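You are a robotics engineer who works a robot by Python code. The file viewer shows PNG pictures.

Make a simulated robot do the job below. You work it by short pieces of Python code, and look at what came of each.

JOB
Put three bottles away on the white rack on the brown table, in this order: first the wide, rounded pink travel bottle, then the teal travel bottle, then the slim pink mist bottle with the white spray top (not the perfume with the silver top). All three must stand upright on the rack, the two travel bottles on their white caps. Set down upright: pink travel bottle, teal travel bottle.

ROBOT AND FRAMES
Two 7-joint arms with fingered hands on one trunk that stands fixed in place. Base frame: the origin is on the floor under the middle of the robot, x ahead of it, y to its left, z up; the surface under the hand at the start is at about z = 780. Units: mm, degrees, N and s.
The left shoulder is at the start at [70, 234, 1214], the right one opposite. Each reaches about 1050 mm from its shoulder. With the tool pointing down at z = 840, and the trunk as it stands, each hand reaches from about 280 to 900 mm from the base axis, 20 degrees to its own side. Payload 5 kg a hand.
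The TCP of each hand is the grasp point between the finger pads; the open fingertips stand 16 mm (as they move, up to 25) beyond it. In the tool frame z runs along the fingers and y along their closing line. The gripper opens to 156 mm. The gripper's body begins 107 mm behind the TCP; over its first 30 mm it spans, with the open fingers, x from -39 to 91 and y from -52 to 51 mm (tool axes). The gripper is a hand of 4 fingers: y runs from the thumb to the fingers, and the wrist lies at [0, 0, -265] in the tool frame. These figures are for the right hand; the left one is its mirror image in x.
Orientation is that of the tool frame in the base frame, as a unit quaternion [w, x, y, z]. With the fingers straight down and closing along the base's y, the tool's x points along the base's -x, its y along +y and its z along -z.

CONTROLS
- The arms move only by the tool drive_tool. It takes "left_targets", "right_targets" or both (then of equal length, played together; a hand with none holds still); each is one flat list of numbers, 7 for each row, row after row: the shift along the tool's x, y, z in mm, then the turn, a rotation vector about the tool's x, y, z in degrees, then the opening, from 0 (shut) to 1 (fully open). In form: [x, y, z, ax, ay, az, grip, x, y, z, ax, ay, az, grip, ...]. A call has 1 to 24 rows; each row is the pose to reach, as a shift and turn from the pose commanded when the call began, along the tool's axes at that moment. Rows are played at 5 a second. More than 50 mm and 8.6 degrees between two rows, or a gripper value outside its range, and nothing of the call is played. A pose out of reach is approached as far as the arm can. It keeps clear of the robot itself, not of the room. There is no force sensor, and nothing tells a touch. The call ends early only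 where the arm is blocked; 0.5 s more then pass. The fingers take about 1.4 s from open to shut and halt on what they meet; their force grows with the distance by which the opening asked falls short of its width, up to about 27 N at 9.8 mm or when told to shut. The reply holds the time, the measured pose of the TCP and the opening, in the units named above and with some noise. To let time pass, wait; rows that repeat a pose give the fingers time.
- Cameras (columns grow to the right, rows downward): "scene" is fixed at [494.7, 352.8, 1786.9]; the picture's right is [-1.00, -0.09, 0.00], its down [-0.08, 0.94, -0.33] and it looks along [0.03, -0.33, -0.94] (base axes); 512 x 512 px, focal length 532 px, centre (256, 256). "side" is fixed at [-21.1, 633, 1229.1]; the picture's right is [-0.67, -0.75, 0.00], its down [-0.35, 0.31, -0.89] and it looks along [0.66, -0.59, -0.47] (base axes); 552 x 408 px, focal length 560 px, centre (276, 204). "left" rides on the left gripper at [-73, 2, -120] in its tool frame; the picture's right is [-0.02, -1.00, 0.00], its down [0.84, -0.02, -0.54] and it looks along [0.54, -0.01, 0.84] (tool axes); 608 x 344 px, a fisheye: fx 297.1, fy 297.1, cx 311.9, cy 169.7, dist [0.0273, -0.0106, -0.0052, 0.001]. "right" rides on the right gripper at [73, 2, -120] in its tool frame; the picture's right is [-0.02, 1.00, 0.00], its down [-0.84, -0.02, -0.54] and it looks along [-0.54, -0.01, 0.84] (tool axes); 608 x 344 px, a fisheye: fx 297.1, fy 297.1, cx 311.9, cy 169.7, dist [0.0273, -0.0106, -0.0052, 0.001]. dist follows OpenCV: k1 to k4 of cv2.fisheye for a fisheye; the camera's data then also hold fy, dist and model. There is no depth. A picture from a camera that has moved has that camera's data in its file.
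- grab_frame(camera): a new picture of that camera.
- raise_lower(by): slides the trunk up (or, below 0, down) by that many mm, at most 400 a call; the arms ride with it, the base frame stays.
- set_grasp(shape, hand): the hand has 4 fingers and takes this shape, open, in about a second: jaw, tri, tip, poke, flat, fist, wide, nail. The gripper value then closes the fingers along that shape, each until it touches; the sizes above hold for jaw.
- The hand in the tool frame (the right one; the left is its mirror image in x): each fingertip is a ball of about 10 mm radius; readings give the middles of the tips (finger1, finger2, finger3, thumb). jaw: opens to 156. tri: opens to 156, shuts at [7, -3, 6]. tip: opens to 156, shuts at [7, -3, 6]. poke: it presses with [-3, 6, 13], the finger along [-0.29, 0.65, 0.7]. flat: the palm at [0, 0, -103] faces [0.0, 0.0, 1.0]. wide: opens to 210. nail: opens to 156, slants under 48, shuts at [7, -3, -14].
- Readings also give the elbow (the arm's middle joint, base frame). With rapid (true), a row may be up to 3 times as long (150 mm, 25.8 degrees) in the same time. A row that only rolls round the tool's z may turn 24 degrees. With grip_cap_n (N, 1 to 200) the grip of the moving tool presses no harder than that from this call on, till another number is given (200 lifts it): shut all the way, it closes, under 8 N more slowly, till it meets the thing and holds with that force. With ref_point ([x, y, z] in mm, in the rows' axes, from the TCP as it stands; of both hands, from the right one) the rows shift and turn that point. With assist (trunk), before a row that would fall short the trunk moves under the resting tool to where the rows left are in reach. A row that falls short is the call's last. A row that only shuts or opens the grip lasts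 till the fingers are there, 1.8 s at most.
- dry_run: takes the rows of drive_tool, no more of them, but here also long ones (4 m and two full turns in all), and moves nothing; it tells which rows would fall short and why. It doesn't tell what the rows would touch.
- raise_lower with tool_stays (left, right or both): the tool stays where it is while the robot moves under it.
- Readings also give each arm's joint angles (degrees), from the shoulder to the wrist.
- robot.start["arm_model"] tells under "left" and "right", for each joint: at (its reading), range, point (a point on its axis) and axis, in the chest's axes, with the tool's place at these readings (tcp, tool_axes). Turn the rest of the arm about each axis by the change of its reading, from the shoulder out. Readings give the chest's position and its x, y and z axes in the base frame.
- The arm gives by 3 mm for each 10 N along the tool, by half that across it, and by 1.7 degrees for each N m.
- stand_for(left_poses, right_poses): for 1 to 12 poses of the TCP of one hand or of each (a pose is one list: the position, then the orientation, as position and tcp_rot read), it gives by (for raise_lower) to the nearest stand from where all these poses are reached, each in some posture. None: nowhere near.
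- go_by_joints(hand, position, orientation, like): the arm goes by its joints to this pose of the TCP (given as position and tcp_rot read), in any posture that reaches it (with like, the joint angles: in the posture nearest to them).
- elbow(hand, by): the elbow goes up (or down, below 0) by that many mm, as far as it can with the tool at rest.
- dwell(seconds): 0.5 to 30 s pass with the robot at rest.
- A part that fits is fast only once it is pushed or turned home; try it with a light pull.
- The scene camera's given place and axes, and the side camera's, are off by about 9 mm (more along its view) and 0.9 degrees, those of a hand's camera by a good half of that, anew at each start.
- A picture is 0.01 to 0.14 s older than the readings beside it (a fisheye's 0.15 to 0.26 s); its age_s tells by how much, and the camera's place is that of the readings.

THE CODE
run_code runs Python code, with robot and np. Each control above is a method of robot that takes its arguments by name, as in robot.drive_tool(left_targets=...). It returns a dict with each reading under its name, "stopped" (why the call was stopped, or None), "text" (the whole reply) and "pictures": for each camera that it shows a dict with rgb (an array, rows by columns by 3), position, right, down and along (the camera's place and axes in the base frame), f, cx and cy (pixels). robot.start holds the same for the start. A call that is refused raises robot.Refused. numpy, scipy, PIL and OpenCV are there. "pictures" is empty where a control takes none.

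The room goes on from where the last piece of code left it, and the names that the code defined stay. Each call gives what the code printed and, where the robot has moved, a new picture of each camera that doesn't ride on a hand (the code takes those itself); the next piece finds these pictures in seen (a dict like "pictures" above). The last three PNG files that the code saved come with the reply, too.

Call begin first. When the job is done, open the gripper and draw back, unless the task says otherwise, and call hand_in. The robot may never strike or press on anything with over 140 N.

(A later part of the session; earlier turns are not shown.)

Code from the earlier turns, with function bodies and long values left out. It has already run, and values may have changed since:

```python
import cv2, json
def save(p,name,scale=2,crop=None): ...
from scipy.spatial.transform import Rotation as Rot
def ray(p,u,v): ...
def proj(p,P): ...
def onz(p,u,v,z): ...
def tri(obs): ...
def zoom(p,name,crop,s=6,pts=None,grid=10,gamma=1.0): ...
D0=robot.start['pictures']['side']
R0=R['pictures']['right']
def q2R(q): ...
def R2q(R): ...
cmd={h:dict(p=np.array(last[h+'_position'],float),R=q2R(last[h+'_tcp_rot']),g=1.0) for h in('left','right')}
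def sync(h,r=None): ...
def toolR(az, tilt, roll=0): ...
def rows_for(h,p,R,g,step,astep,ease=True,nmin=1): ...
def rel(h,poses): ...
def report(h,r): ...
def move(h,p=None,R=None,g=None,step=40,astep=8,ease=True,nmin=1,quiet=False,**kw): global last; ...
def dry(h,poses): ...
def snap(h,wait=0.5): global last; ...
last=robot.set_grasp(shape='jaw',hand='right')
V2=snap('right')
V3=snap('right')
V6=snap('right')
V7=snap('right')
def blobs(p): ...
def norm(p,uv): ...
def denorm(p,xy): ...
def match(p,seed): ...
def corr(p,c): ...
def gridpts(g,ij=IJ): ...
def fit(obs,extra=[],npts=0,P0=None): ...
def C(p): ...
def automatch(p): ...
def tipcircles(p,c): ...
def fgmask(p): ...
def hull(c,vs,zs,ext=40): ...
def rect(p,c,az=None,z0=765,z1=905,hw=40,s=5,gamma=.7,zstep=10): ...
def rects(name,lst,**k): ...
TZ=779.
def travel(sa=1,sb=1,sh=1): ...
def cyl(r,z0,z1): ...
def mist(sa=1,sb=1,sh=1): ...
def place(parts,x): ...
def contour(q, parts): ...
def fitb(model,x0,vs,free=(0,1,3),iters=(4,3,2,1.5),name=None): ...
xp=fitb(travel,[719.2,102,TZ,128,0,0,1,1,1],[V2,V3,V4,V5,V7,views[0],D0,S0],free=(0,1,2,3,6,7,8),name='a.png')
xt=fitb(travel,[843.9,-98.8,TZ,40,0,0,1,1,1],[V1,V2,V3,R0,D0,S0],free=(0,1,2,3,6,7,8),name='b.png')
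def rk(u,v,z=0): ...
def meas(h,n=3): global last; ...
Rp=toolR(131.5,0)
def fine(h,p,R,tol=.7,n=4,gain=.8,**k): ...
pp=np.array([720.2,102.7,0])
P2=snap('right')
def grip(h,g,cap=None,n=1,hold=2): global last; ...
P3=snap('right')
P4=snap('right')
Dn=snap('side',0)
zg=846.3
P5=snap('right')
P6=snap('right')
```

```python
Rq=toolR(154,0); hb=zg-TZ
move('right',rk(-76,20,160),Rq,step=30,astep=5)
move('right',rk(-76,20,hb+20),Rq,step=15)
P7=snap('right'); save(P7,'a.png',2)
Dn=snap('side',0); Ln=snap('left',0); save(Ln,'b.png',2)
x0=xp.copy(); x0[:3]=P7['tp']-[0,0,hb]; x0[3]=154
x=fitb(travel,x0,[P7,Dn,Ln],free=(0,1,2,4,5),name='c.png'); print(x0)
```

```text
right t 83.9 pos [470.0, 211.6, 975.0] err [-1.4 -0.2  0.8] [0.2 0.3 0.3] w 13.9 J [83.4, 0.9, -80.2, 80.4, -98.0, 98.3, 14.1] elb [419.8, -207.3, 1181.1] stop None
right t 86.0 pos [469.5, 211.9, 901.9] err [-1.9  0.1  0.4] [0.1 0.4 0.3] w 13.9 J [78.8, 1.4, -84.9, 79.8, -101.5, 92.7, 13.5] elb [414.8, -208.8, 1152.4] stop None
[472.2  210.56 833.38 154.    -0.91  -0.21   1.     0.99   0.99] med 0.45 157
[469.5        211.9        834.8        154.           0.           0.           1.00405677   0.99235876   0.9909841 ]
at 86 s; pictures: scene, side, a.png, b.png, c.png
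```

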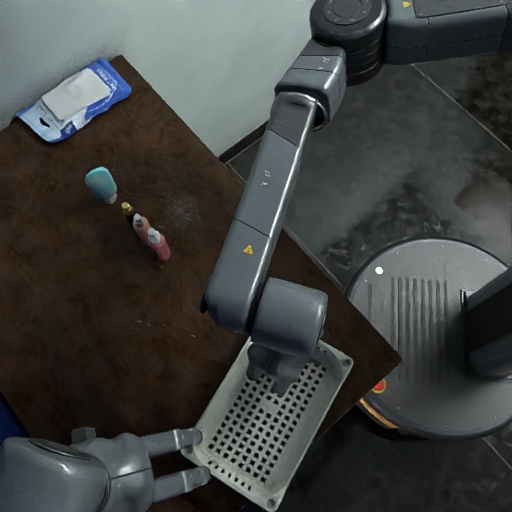

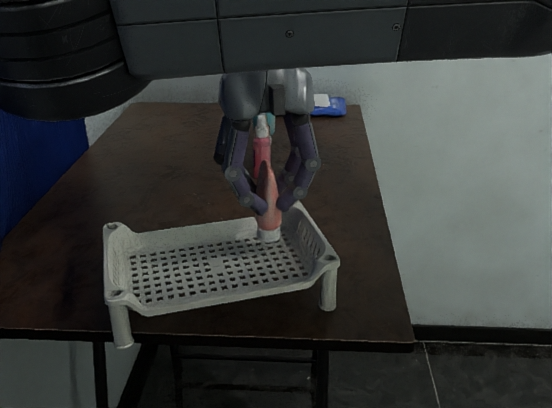

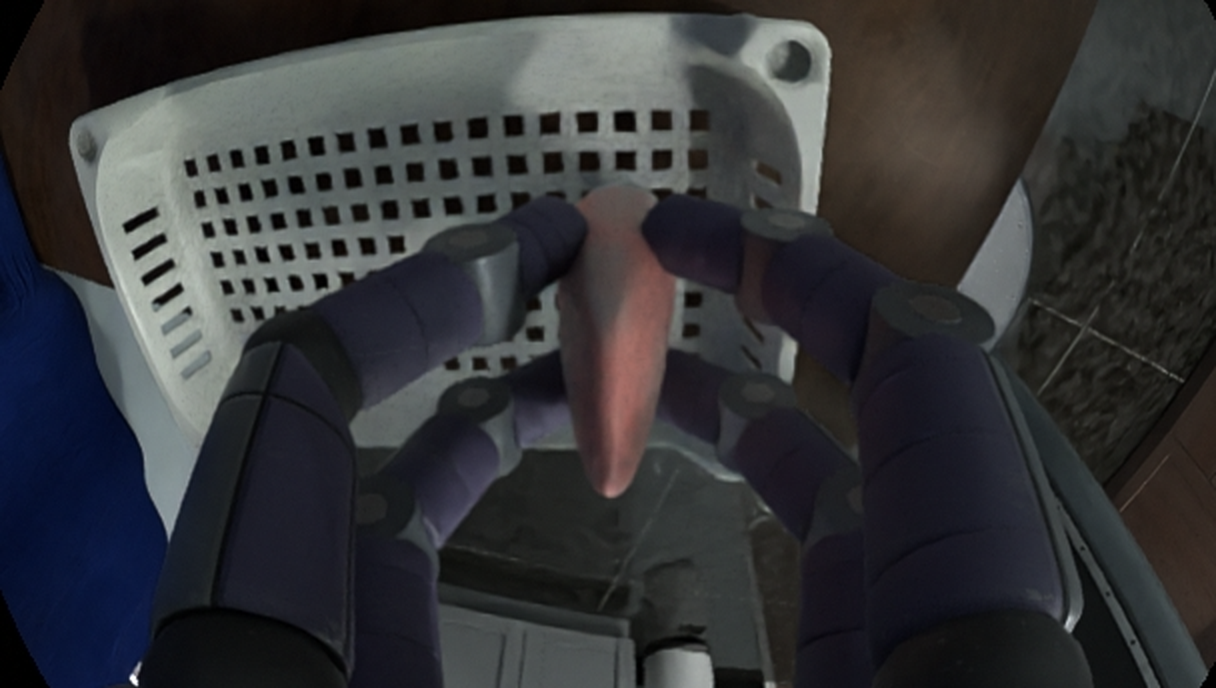

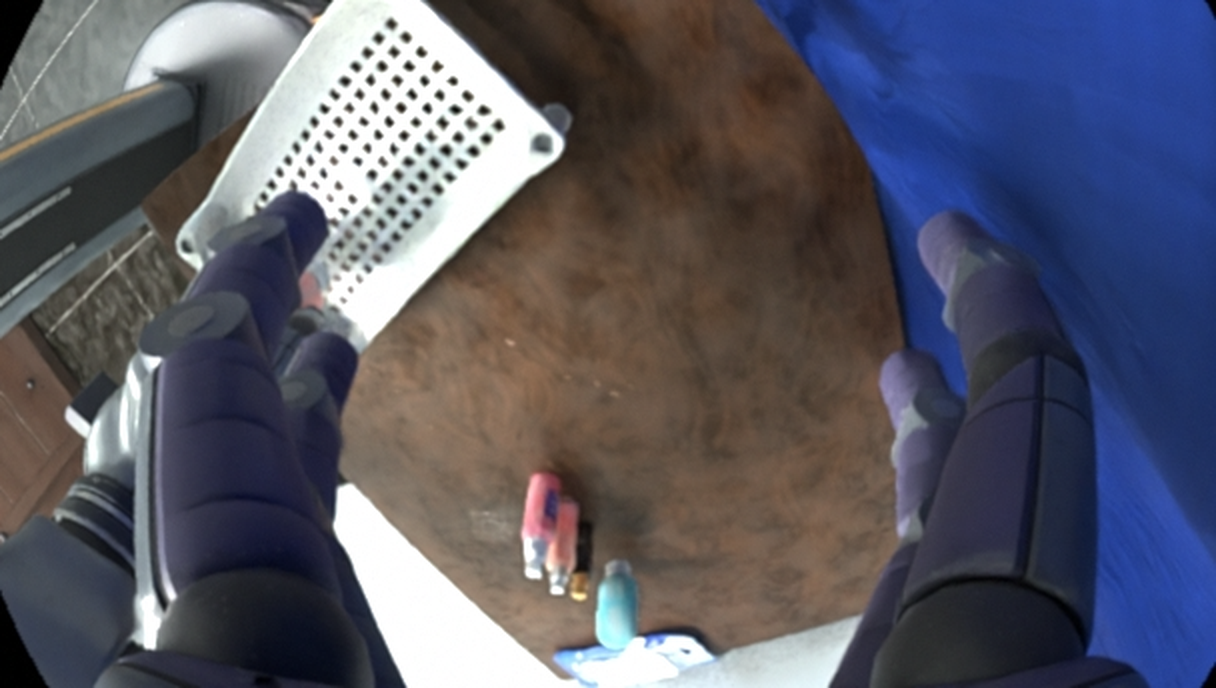

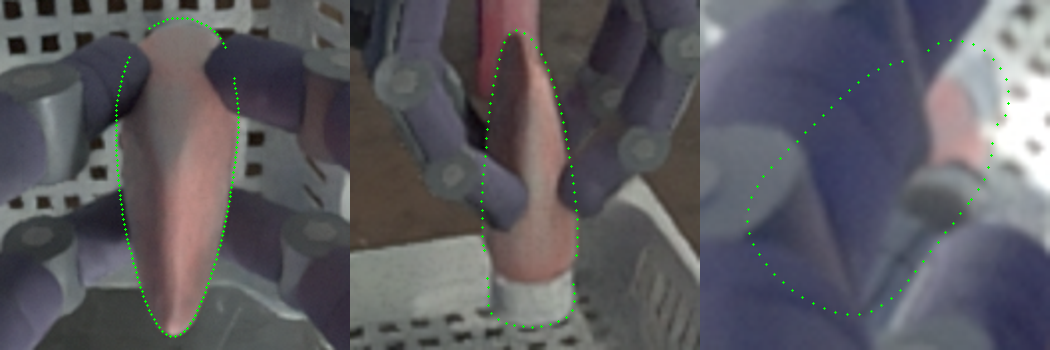

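```python
def shift(a,b,box):
    A=a['rgb'].astype(np.float32).mean(2);B=b['rgb'].astype(np.float32).mean(2);x0,y0,x1,y1=box
    W=np.array([[1,0,x0],[0,1,y0]],np.float32)
    try: _,W=cv2.findTransformECC(A[y0:y1,x0:x1].copy(),B,W,cv2.MOTION_TRANSLATION,(3,100,1e-5),None,3)
    except cv2.error: return None
    return np.round([W[0,2]-x0,W[1,2]-y0],2)
def probe(h,zs,boxes,dboxes=[]):
    ref=snap(h); dref=snap('side',0)
    for z in zs:
        p=cmd[h]['p'].copy();p[2]=z; move(h,p,step=2,quiet=True); v=snap(h); dv=snap('side',0)
        print(round(z,1),last[h+'_position'],[shift(ref,v,b) for b in boxes],[shift(dref,dv,b) for b in dboxes],np.array(last[h+'_fingertips'])[:,2].mean().round(1))
    return v,dv
move('right',rk(-76,20,hb+6),step=6)
v,dv=probe('right',[886,885,884,883,882],[(292,225,320,254),(270,50,360,88)],[(258,238,282,254),(235,150,300,180)])
zoom(dv,'a.png',(220,170,330,280),8)
```

```text
right t 87.9 pos [469.9, 213.6, 888.2] err [-1.5  1.8  0.7] [0.2 0.4 0.3] w 13.8 J [78.1, 1.4, -85.7, 79.5, -102.2, 91.7, 13.3] elb [414.0, -208.0, 1144.4] stop None
886 [469.0, 210.5, 884.5] [array([-0.14,  0.16], dtype=float32), array([-0.84,  0.73], dtype=float32)] [array([-0.02,  0.31], dtype=float32), array([0.18, 0.81], dtype=float32)] 5.9
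885 [469.2, 210.8, 884.0] [array([ 0.06, -0.28], dtype=float32), array([-0.48,  1.18], dtype=float32)] [array([-0.17,  0.4 ], dtype=float32), array([0.12, 1.01], dtype=float32)] 5.9
884 [470.4, 209.8, 884.8] [array([ 0.6 , -0.74], dtype=float32), array([-1.6 ,  1.45], dtype=float32)] [array([0.3 , 1.01], dtype=float32), array([0.37, 1.56], dtype=float32)] 5.9
883 [470.3, 211.0, 884.3] [array([-0.11, -0.12], dtype=float32), array([-1.14,  1.61], dtype=float32)] [array([-0.76,  1.47], dtype=float32), array([0.27, 1.67], dtype=float32)] 5.9
882 [469.6, 211.5, 882.6] [array([-0.07, -0.53], dtype=float32), array([-0.36,  2.16], dtype=float32)] [array([-0.06,  1.25], dtype=float32), array([0.12, 3.18], dtype=float32)] 5.9
at 95 s; pictures: scene, side, a.png
```

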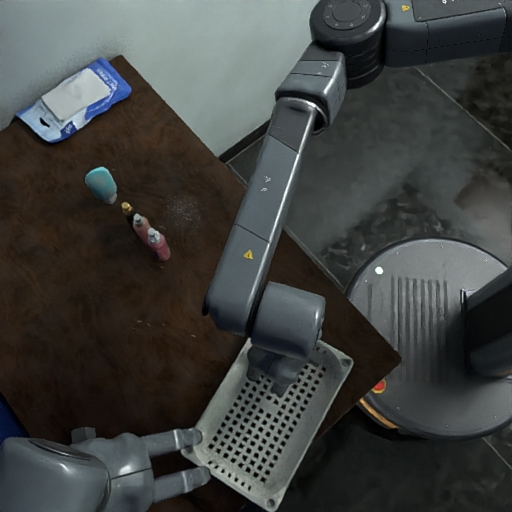

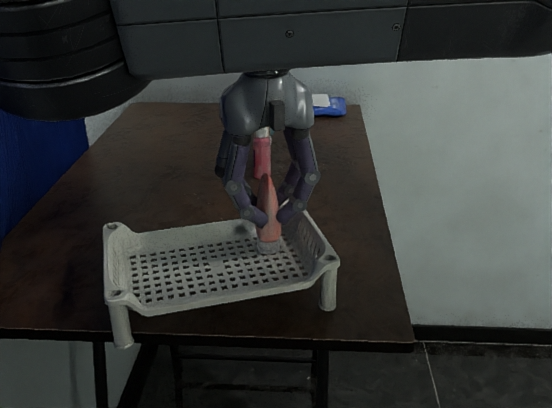

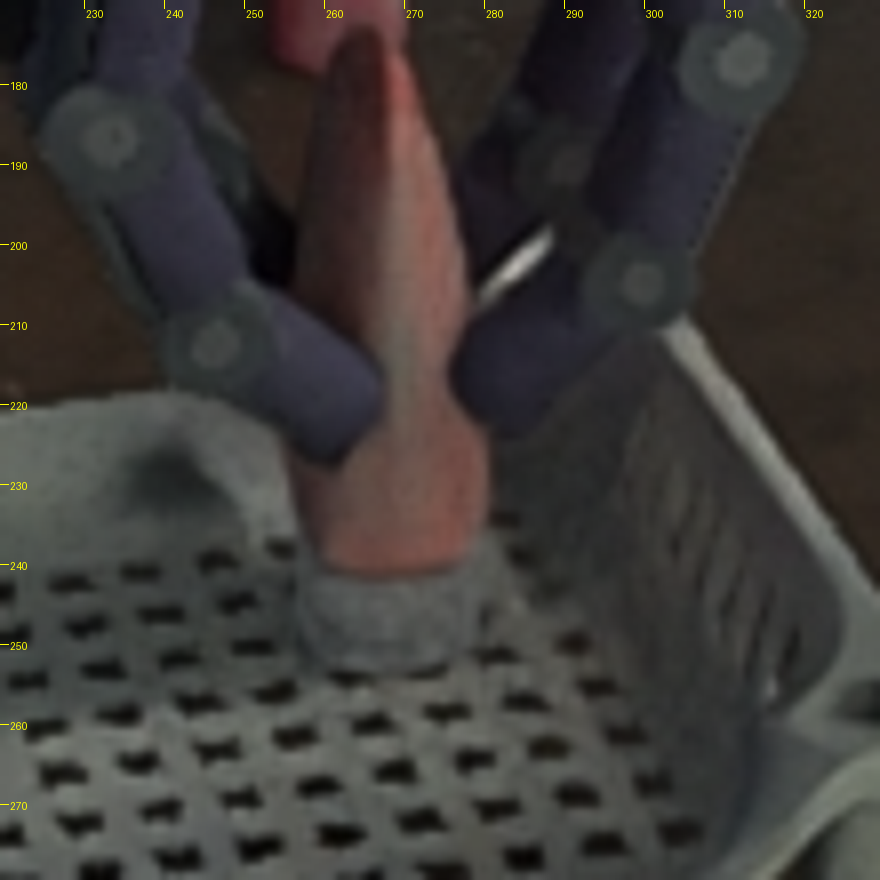

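```python
v,dv=probe('right',[881,880,879],[(292,225,320,254),(270,50,360,88)],[(256,228,282,246),(235,150,300,180)])
zoom(dv,'a.png',(220,170,330,280),8)
```

```text
881 [469.6, 211.6, 882.3] [array([0.18, 0.45], dtype=float32), array([0.09, 0.16], dtype=float32)] [array([ 0.22, -0.42], dtype=float32), array([-0.02,  0.12], dtype=float32)] 5.9
880 [469.4, 211.5, 882.2] [array([0.56, 0.72], dtype=float32), array([-0.17, -0.04], dtype=float32)] [array([ 0.19, -0.22], dtype=float32), array([-0.  ,  0.19], dtype=float32)] 5.9
879 [470.1, 211.0, 882.1] [array([0.23, 0.89], dtype=float32), array([0.14, 0.04], dtype=float32)] [array([ 0.2 , -0.36], dtype=float32), array([0.05, 0.14], dtype=float32)] 5.9
at 99 s; pictures: scene, side, a.png
```

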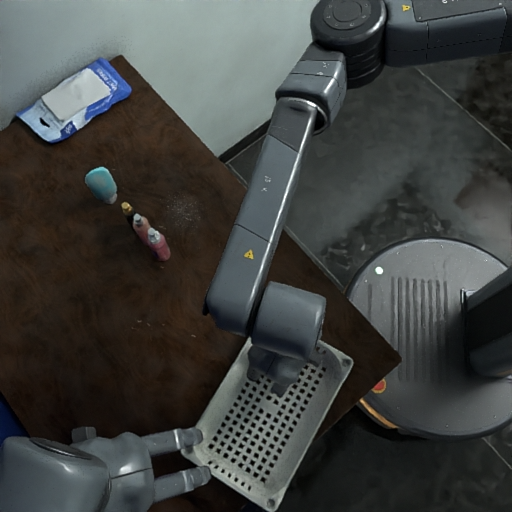

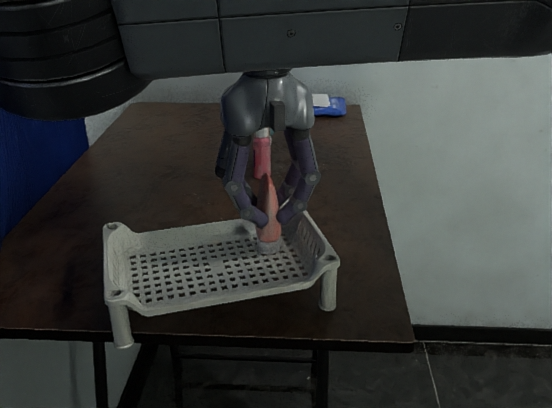

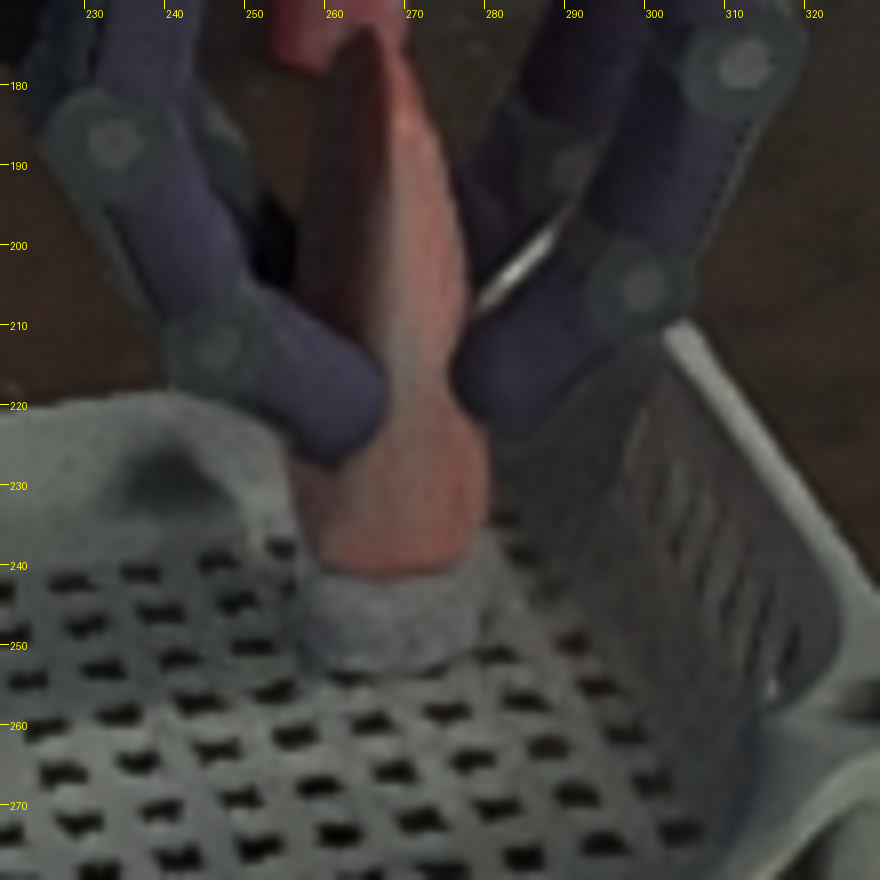

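```python
p=cmd['right']['p'].copy();p[2]=881.3; move('right',p,step=2)
grip('right',0,cap=4,hold=2)
grip('right',.14,n=6)
v=snap('right'); save(v,'a.png',2)
grip('right',.28,n=5)
v=snap('right'); dv=snap('side',0)
x0[:3]=v['tp']*[1,1,0]+[0,0,815]
xp2=fitb(travel,x0,[v,dv],free=(0,1,2,4,5),name='c.png')
```

```text
right t 99.7 pos [470.2, 211.1, 882.4] err [-1.2 -0.7  1.1] [0.2 0.4 0.3] w 13.7 J [77.7, 1.5, -86.0, 79.5, -102.5, 91.2, 13.2] elb [414.8, -209.9, 1143.6] stop None
w 14.4 [[22.2, 16.3, 5.9], [-22.8, 14.1, 5.8], [-22.2, -17.6, 6.0], [22.3, -15.9, 5.7]] [470.2, 211.1, 882.6] None
w 22.3 [[22.4, 19.9, 6.2], [-22.2, 20.6, 6.4], [-22.1, -20.2, 5.9], [22.5, -20.2, 6.3]] [470.2, 211.2, 882.0] None
w 43.5 [[21.6, 31.9, 6.7], [-22.3, 32.6, 5.2], [-22.0, -32.1, 5.3], [21.8, -30.5, 6.5]] [470.3, 211.2, 882.0] None
[471.16 212.14 813.72 154.    -0.12   0.07   1.     0.99   0.99] med 0.48 143
at 106 s; pictures: scene, side, a.png, c.png
```

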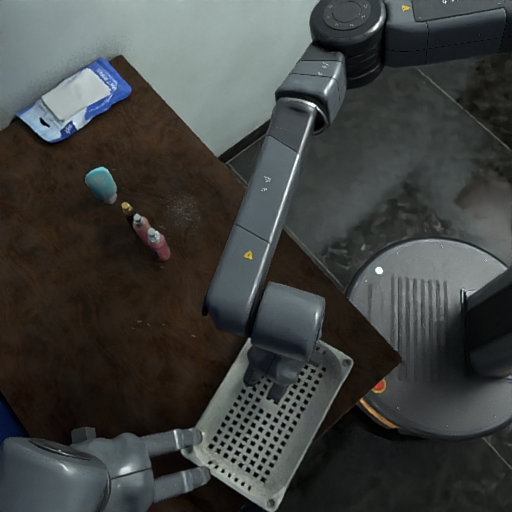

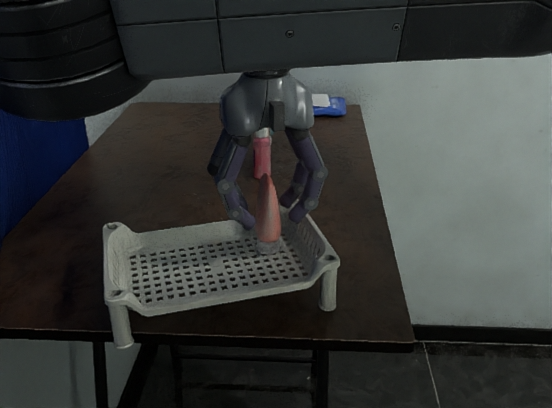

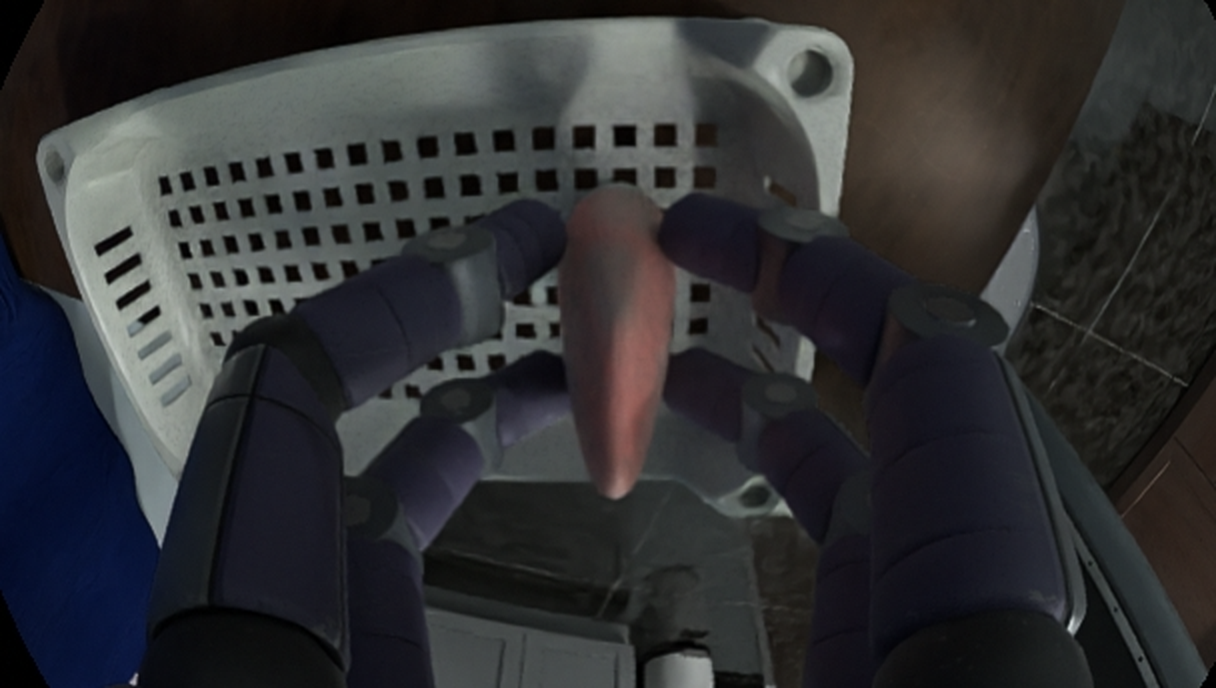

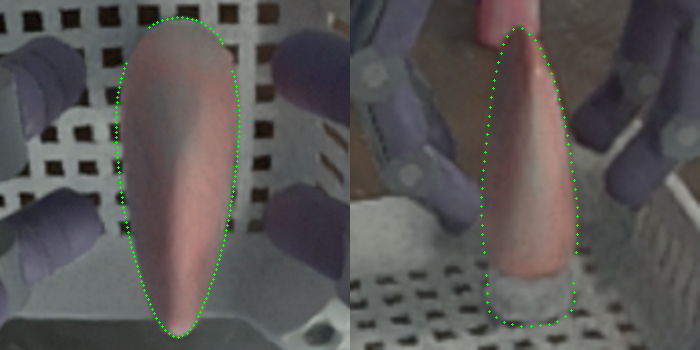

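```python
move('right',cmd['right']['p']+[0,0,110],step=15)
for n,p,u,v_,z in [('base',V7,410,146,0),('base',V7,560,168,0),('base',V6,308,260,0),('base',V6,335,312,0),('cab',V6,365,285,0),('tabcorner',V7,312,280,779),('bed',V7,450,272,500),('bed',V7,320,272,500),('bed',V6,235,295,500)]:
    print(n,onz(C(p),u,v_,z).round())
Rt=toolR(41,15); pt=np.array([843.6,-99.2,840])-6*Rt.apply([0,0,1]); print(pt)
dry('right',[((600,50,1000),toolR(90,10)),(pt+[0,0,130],Rt),(pt,Rt),(pt+[0,0,160],Rt),(rk(66,26,200),toolR(90,15)),(rk(66,26,67),toolR(90,15))])
dry('left',[((580,600,1080),toolR(85,0))])
```

```text
right t 109.1 pos [469.2, 211.8, 992.1] err [-2.2 -0.   0.8] [0.2 0.4 0.3] w 43.5 J [85.1, 0.6, -79.2, 80.0, -96.5, 99.6, 14.1] elb [422.2, -205.8, 1189.9] stop None
base [343. 996.   0.]
base [-540. 1609.    0.]
base [-124. 1433.    0.]
base [-674. 1999.    0.]
cab [-630. 1530.    0.]
tabcorner [627. 561. 779.]
bed [ 361. 1290.  500.]
bed [810. 983. 500.]
bed [ 346. 1174.  500.]
[ 842.42800072 -100.21880343  845.79555496]
every row is in reach
right fingertips at the last pose, as now bent (base frame): [[505.0, 317.0, 870.0], [505.0, 359.0, 882.0], [569.0, 359.0, 882.0], [568.0, 317.0, 870.0]]
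every row is in reach
left fingertips at the last pose, as now bent (base frame): [[495.0, 629.0, 1074.0], [491.0, 585.0, 1074.0], [666.0, 570.0, 1074.0], [670.0, 614.0, 1074.0]]
at 109 s; pictures: scene, side
```

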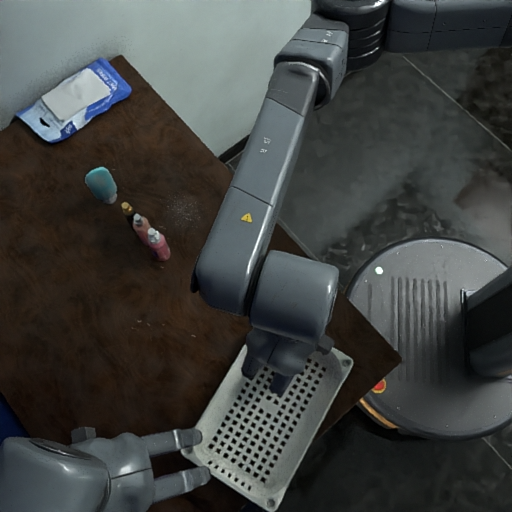

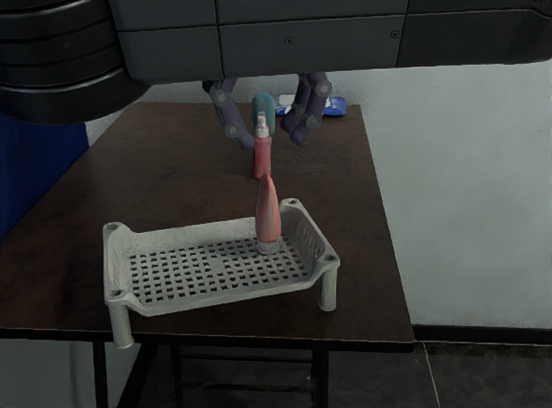

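```python
move('right',(600,50,1010),toolR(90,10))
move('left',(480,510,1090),toolR(90,0))
move('right',pt+[0,0,140],Rt,g=.24)
move('right',pt+[0,0,75],Rt,step=20)
T1=snap('right'); save(T1,'a.png',2)
Ln=snap('left',0); save(Ln,'c.png',1.5)
x=fitb(travel,xt,[T1,V2,V3,R0,D0],free=(0,1,3),name='b.png')
```

```text
right t 112.2 pos [599.3, 50.3, 1011.1] err [-0.7  0.3  1.1] [ 0.1 -0.   0.1] w 43.5 J [80.9, 25.6, -71.4, 84.0, -94.3, 95.1, 56.8] elb [398.6, -355.7, 1172.7] stop None
left t 114.3 pos [481.2, 508.4, 1089.8] err [ 1.2 -1.6 -0.2] [-0.1  0.1 -0.2] w 155.9 J [70.5, 92.9, -53.2, 98.2, -86.5, 107.0, 5.9] elb [84.4, 586.6, 1227.0] stop None
right t 116.9 pos [842.4, -101.0, 985.5] err [-0.  -0.8 -0.3] [0.  0.  0.1] w 37.6 J [83.9, 20.0, -70.0, 42.4, -101.7, 83.6, 69.1] elb [408.5, -324.0, 1187.0] stop None
right t 118.2 pos [842.2, -99.8, 921.1] err [-0.2  0.4  0.3] [-0.1 -0.   0.2] w 37.8 J [79.3, 20.1, -71.2, 42.5, -102.5, 78.5, 68.7] elb [408.6, -325.8, 1159.3] stop None
[843.99 -99.07 779.8   40.4    0.     0.     0.97   0.98   0.99] med 0.49 308
at 119 s; pictures: scene, side, a.png, c.png, b.png
```

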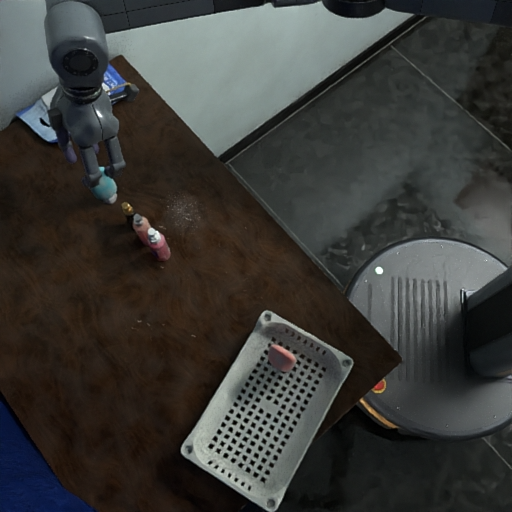

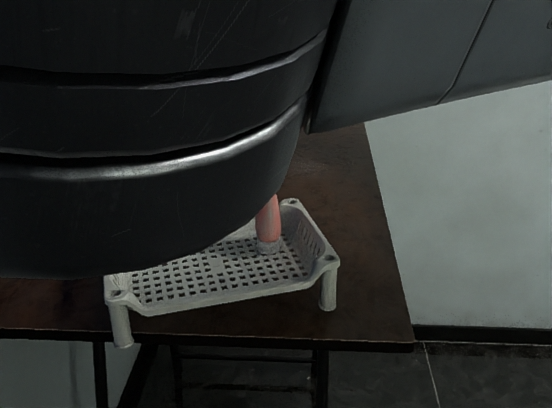

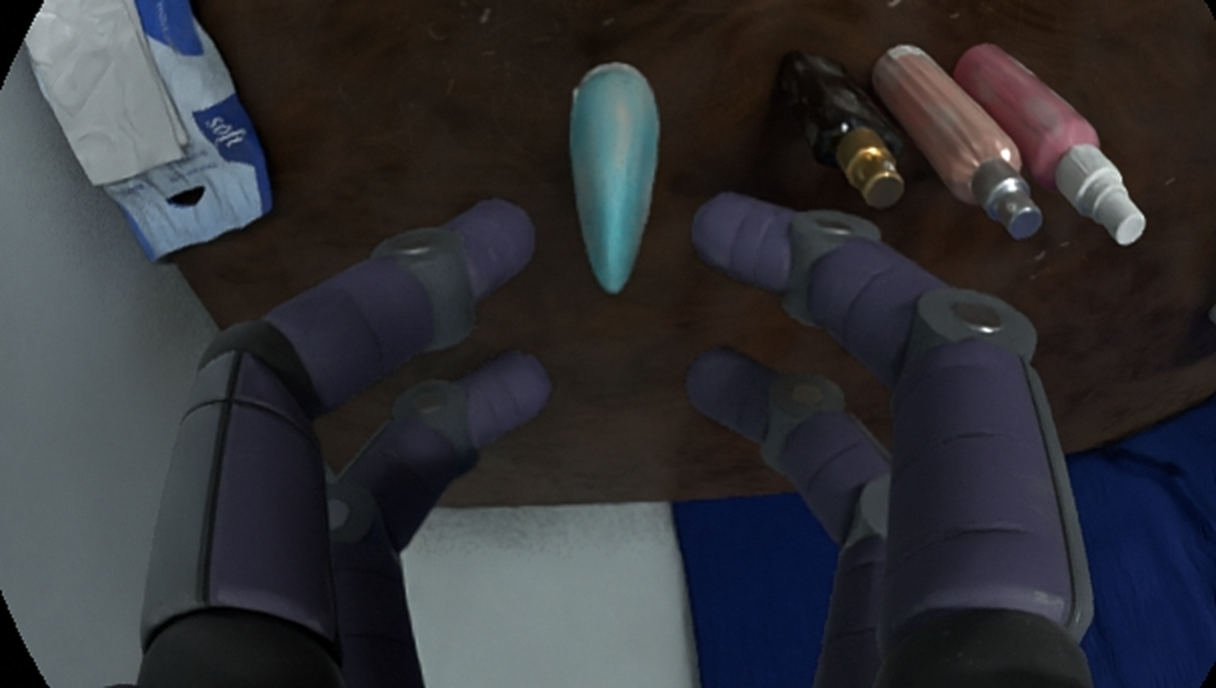

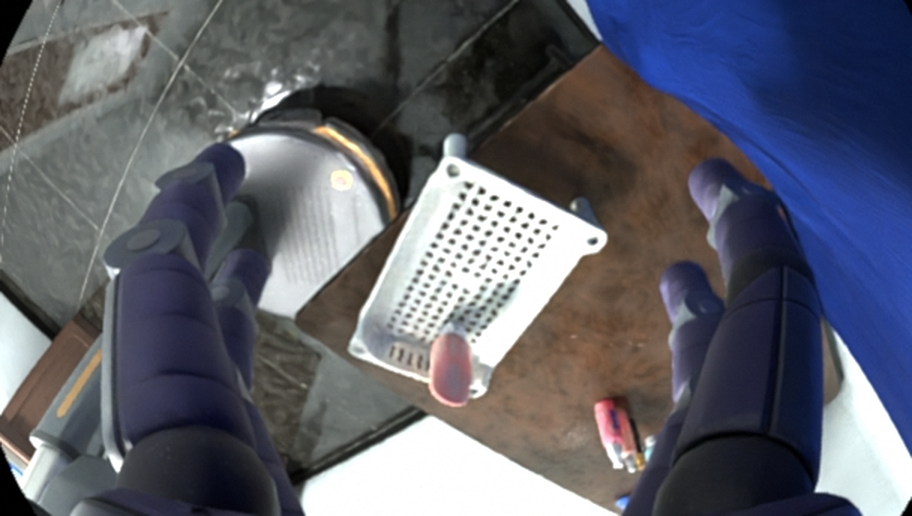

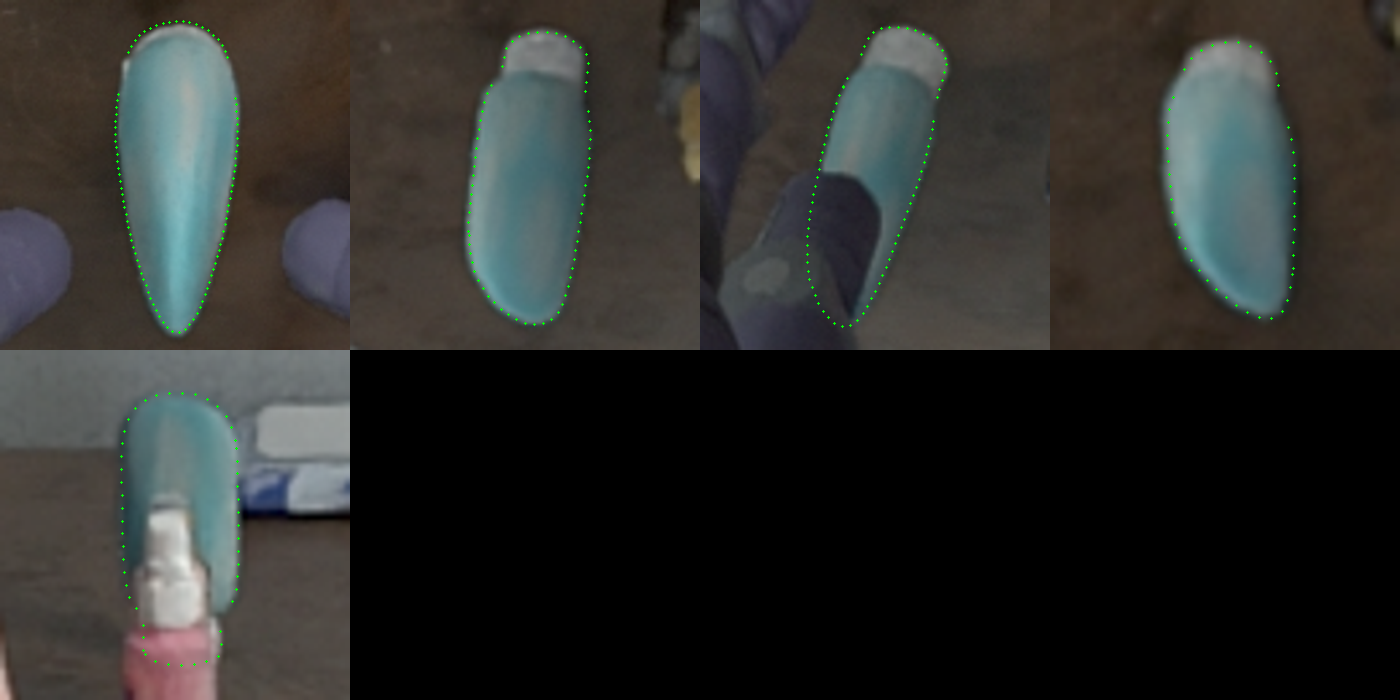

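```python
Rt=toolR(40.6,10); pt=np.array([843.9,-99.1,840])-6*Rt.apply([0,0,1])
r=dry('right',[(pt+[0,0,75],Rt),(pt,Rt),(pt+[0,0,160],Rt),(rk(66,26,200),toolR(90,10)),(rk(66,26,67),toolR(90,10))])
assert 'every row is in reach' in r['text']
move('right',pt+[0,0,75],Rt,astep=3)
move('right',pt+[0,0,30],Rt,step=12)
fine('right',pt,Rt,step=10)
T2=snap('right'); save(T2,'a.png',2)
```

```text
every row is in reach
right fingertips at the last pose, as now bent (base frame): [[509.0, 316.0, 872.0], [509.0, 359.0, 880.0], [565.0, 359.0, 880.0], [565.0, 316.0, 872.0]]
right t 119.8 pos [842.0, -100.9, 920.0] err [-1.1 -1.1 -0.9] [-0.1  0.1  0.2] w 37.8 J [81.8, 14.7, -72.5, 33.6, -103.2, 82.5, 66.4] elb [413.9, -291.3, 1171.7] stop None
right t 121.3 pos [843.3, -98.8, 873.8] err [ 0.2  1.  -2.1] [-0.  -0.   0.2] w 37.8 J [78.8, 13.4, -73.1, 31.2, -103.6, 78.8, 65.2] elb [412.6, -284.1, 1153.2] stop None
 err [ 1.6  0.7 -0.9] [ 0.06 -0.02  0.42]
 err [-0.8  1.2 -0.8] [ 0.07  0.12 -0.19]
 err [-0.6 -0.9  0.7] [ 0.07  0.12 -0.19]
 err [-0.5 -0.7  0.5] [-0.03 -0.06  0.3 ]
 err [ 1.  -0.7  1.1] [-0.03 -0.06  0.3 ]
at [ 844.1 -100.5  847. ] [77.1, 12.4, -73.4, 29.2, -103.7, 76.5, 64.1] [[22.2, 28.1, 5.2], [-22.0, 27.9, 6.1], [-22.1, -27.9, 5.9], [21.7, -28.4, 6.5]]
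at 130 s; pictures: scene, side, a.png
```

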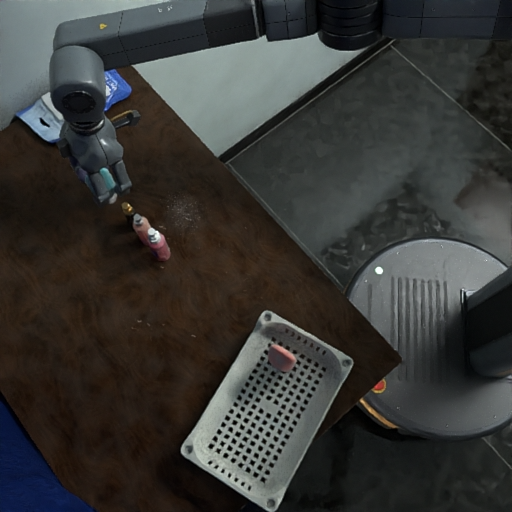

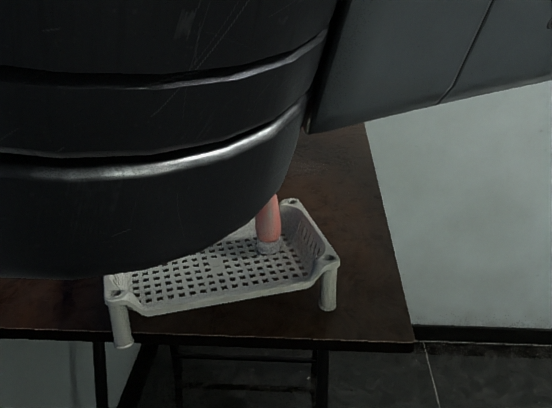

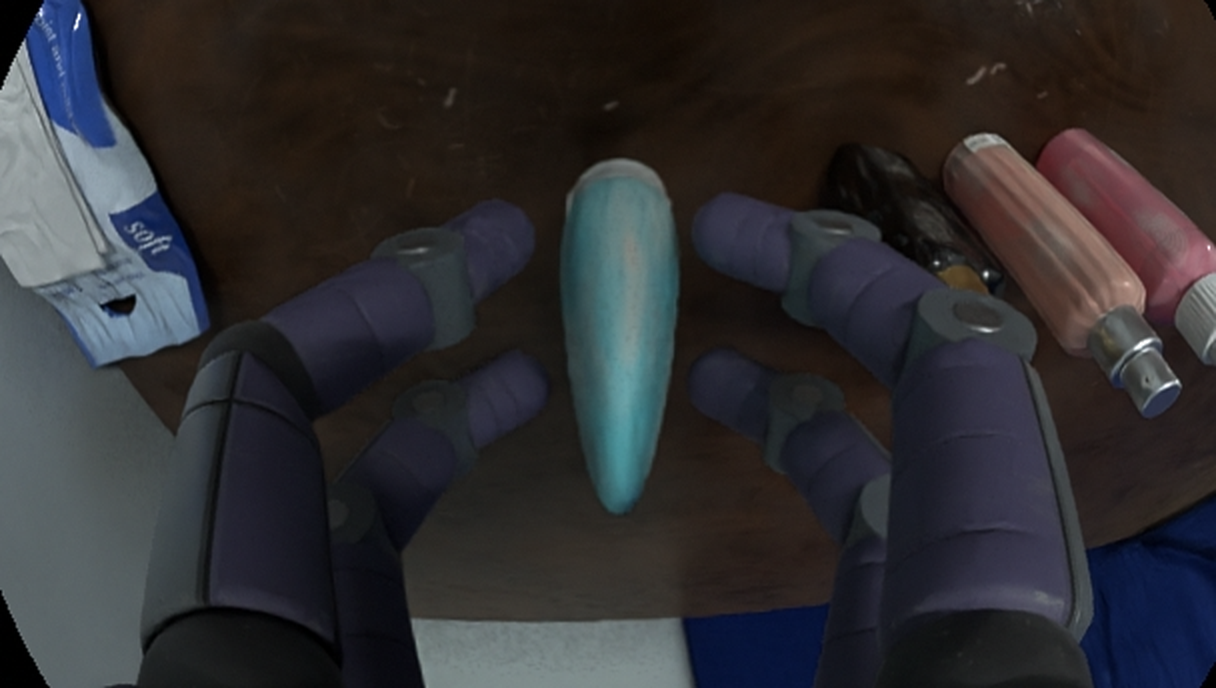

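```python
grip('right',.19,cap=6)
grip('right',0,cap=6,hold=4)
grip('right',0,cap=12,hold=3)
T3=snap('right'); save(T3,'a.png',2); mp,mR=meas('right',2); print(mp); hb=mp[2]-TZ
move('right',cmd['right']['p']+[0,0,15],step=5)
T4=snap('right'); save(T4,'b.png',2); print(last['right_fingertips'])
print(shift(T2,T3,(292,232,328,262)),shift(T3,T4,(292,232,328,262)))
```

```text
w 29.0 [[21.6, 23.7, 5.9], [-21.6, 24.3, 5.4], [-22.4, -23.9, 6.3], [22.3, -23.8, 6.1]] [844.1, -100.5, 847.0] None
w 14.2 [[21.8, 15.3, 6.4], [-22.5, 15.9, 6.3], [-22.3, -16.1, 5.7], [21.9, -17.0, 6.1]] [844.2, -100.4, 847.1] None
w 13.8 [[23.0, 15.0, 5.9], [-22.5, 15.9, 6.3], [-22.3, -16.1, 5.7], [21.9, -15.9, 6.6]] [844.2, -100.4, 847.0] None
[ 844.2 -100.4  847. ]
right t 137.3 pos [842.5, -99.4, 861.9] err [-0.6  0.4  1. ] [-0.   0.1 -0.2] w 14.5 J [78.0, 13.3, -73.5, 31.1, -103.6, 77.8, 65.6] elb [413.4, -284.7, 1151.1] stop None
[[23.0, 15.0, 5.9], [-21.9, 15.5, 6.7], [-22.3, -14.6, 6.0], [21.9, -15.9, 6.6]]
[-1.37  0.15] [0.24 0.69]
at 138 s; pictures: scene, side, a.png, b.png
```

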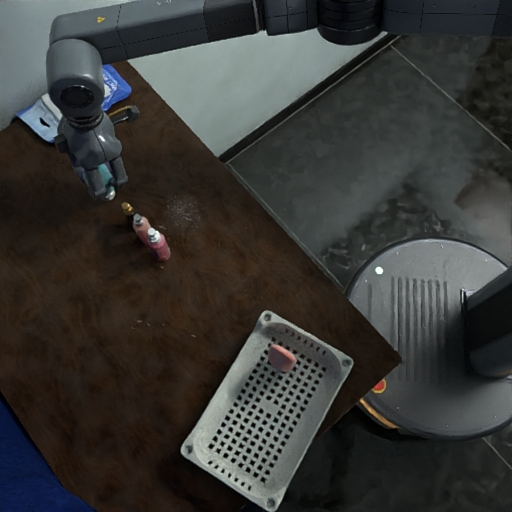

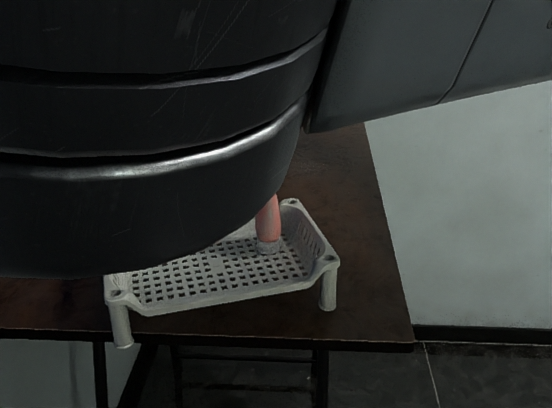

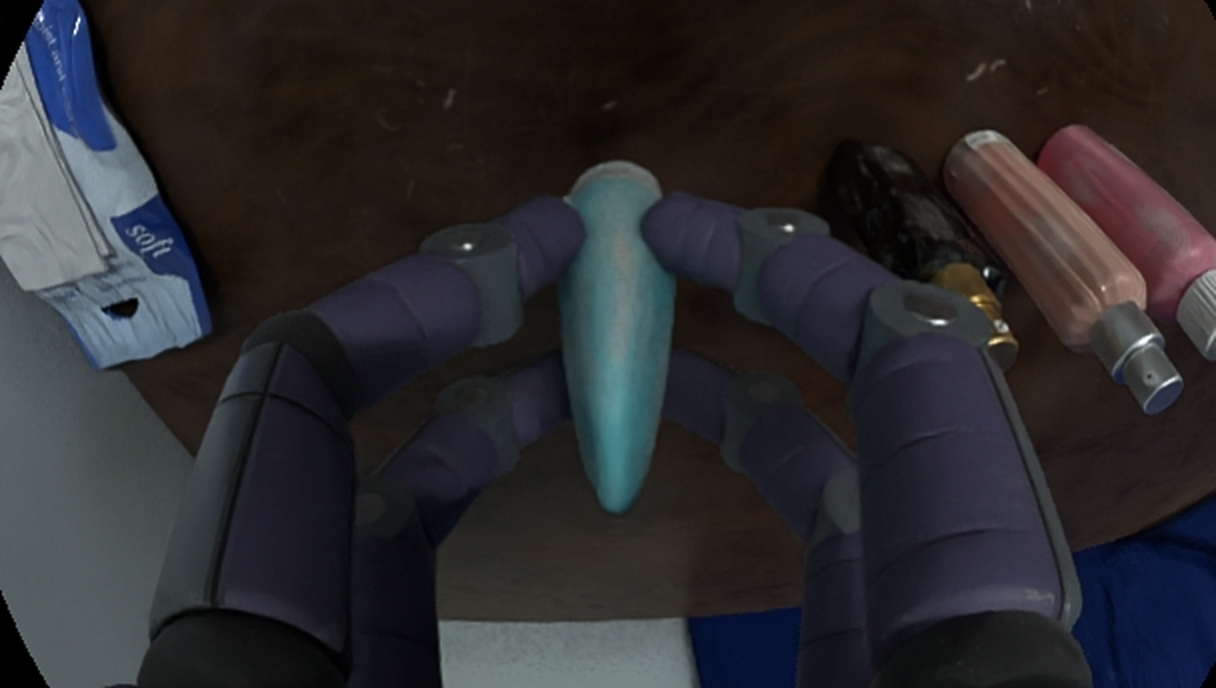

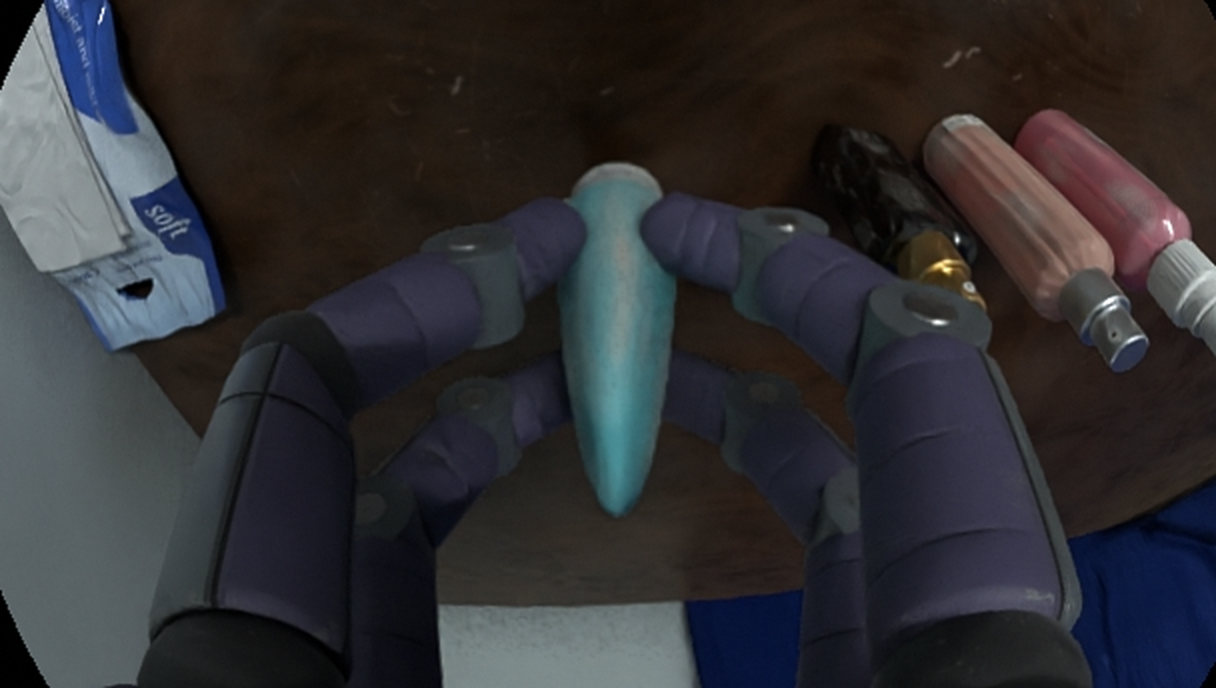

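```python
Rq=toolR(100,10)
move('right',(825,-100,1015),step=20)
move('right',(650,200,1010),toolR(80,10),step=35,astep=5)
tq=rk(66,26,0)-Rq.apply([0,0,6])*[1,1,0]
move('right',tq+[0,0,hb+90],Rq,step=30,astep=5)
move('right',tq+[0,0,hb+15],Rq,step=15)
T5=snap('right'); save(T5,'a.png',2); print(shift(T4,T5,(292,232,328,262)))
Ln=snap('left',0); save(Ln,'b.png',2)
x0=xt.copy(); x0[:3]=T5['tp']-[0,0,hb]+Rq.apply([0,0,6])*[1,1,0]; x0[3]=100
x=fitb(travel,x0,[T5,Ln],free=(0,1,2,4,5),name='c.png'); print(x0)
```

```text
right t 140.4 pos [825.7, -96.4, 1014.3] err [ 0.7  3.6 -0.7] [-0.  -0.  -0.2] w 14.1 J [87.7, 18.1, -72.0, 40.9, -101.4, 90.1, 71.1] elb [415.6, -311.4, 1210.6] stop None
right t 143.9 pos [649.8, 200.5, 1008.1] err [-0.2  0.5 -1.9] [-0.2 -0.2 -0.2] w 14.1 J [85.8, -0.5, -73.8, 54.5, -98.7, 91.7, 63.8] elb [419.3, -199.6, 1194.3] stop None
right t 146.3 pos [540.1, 337.1, 970.2] err [ 1.3  1.1 -2. ] [-0.2 -0.1 -0.2] w 15.2 J [83.9, -16.9, -77.3, 48.6, -98.4, 88.8, 54.5] elb [397.3, -101.5, 1180.7] stop None
right t 148.4 pos [538.0, 336.9, 895.3] err [-0.8  0.9 -1.9] [-0.  -0.2 -0.2] w 15.1 J [78.4, -16.4, -81.3, 48.5, -100.5, 83.4, 53.8] elb [389.4, -100.8, 1149.4] stop None
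[38.48 22.97]
[539.85 341.82 828.09 100.    -2.87  -0.43   0.97   0.98   0.99] med 0.43 141
[538.11907786 338.12606043 827.6        100.           0.           0.           0.97237509   0.97559762   0.99038405]
at 149 s; pictures: scene, side, a.png, b.png, c.png
```

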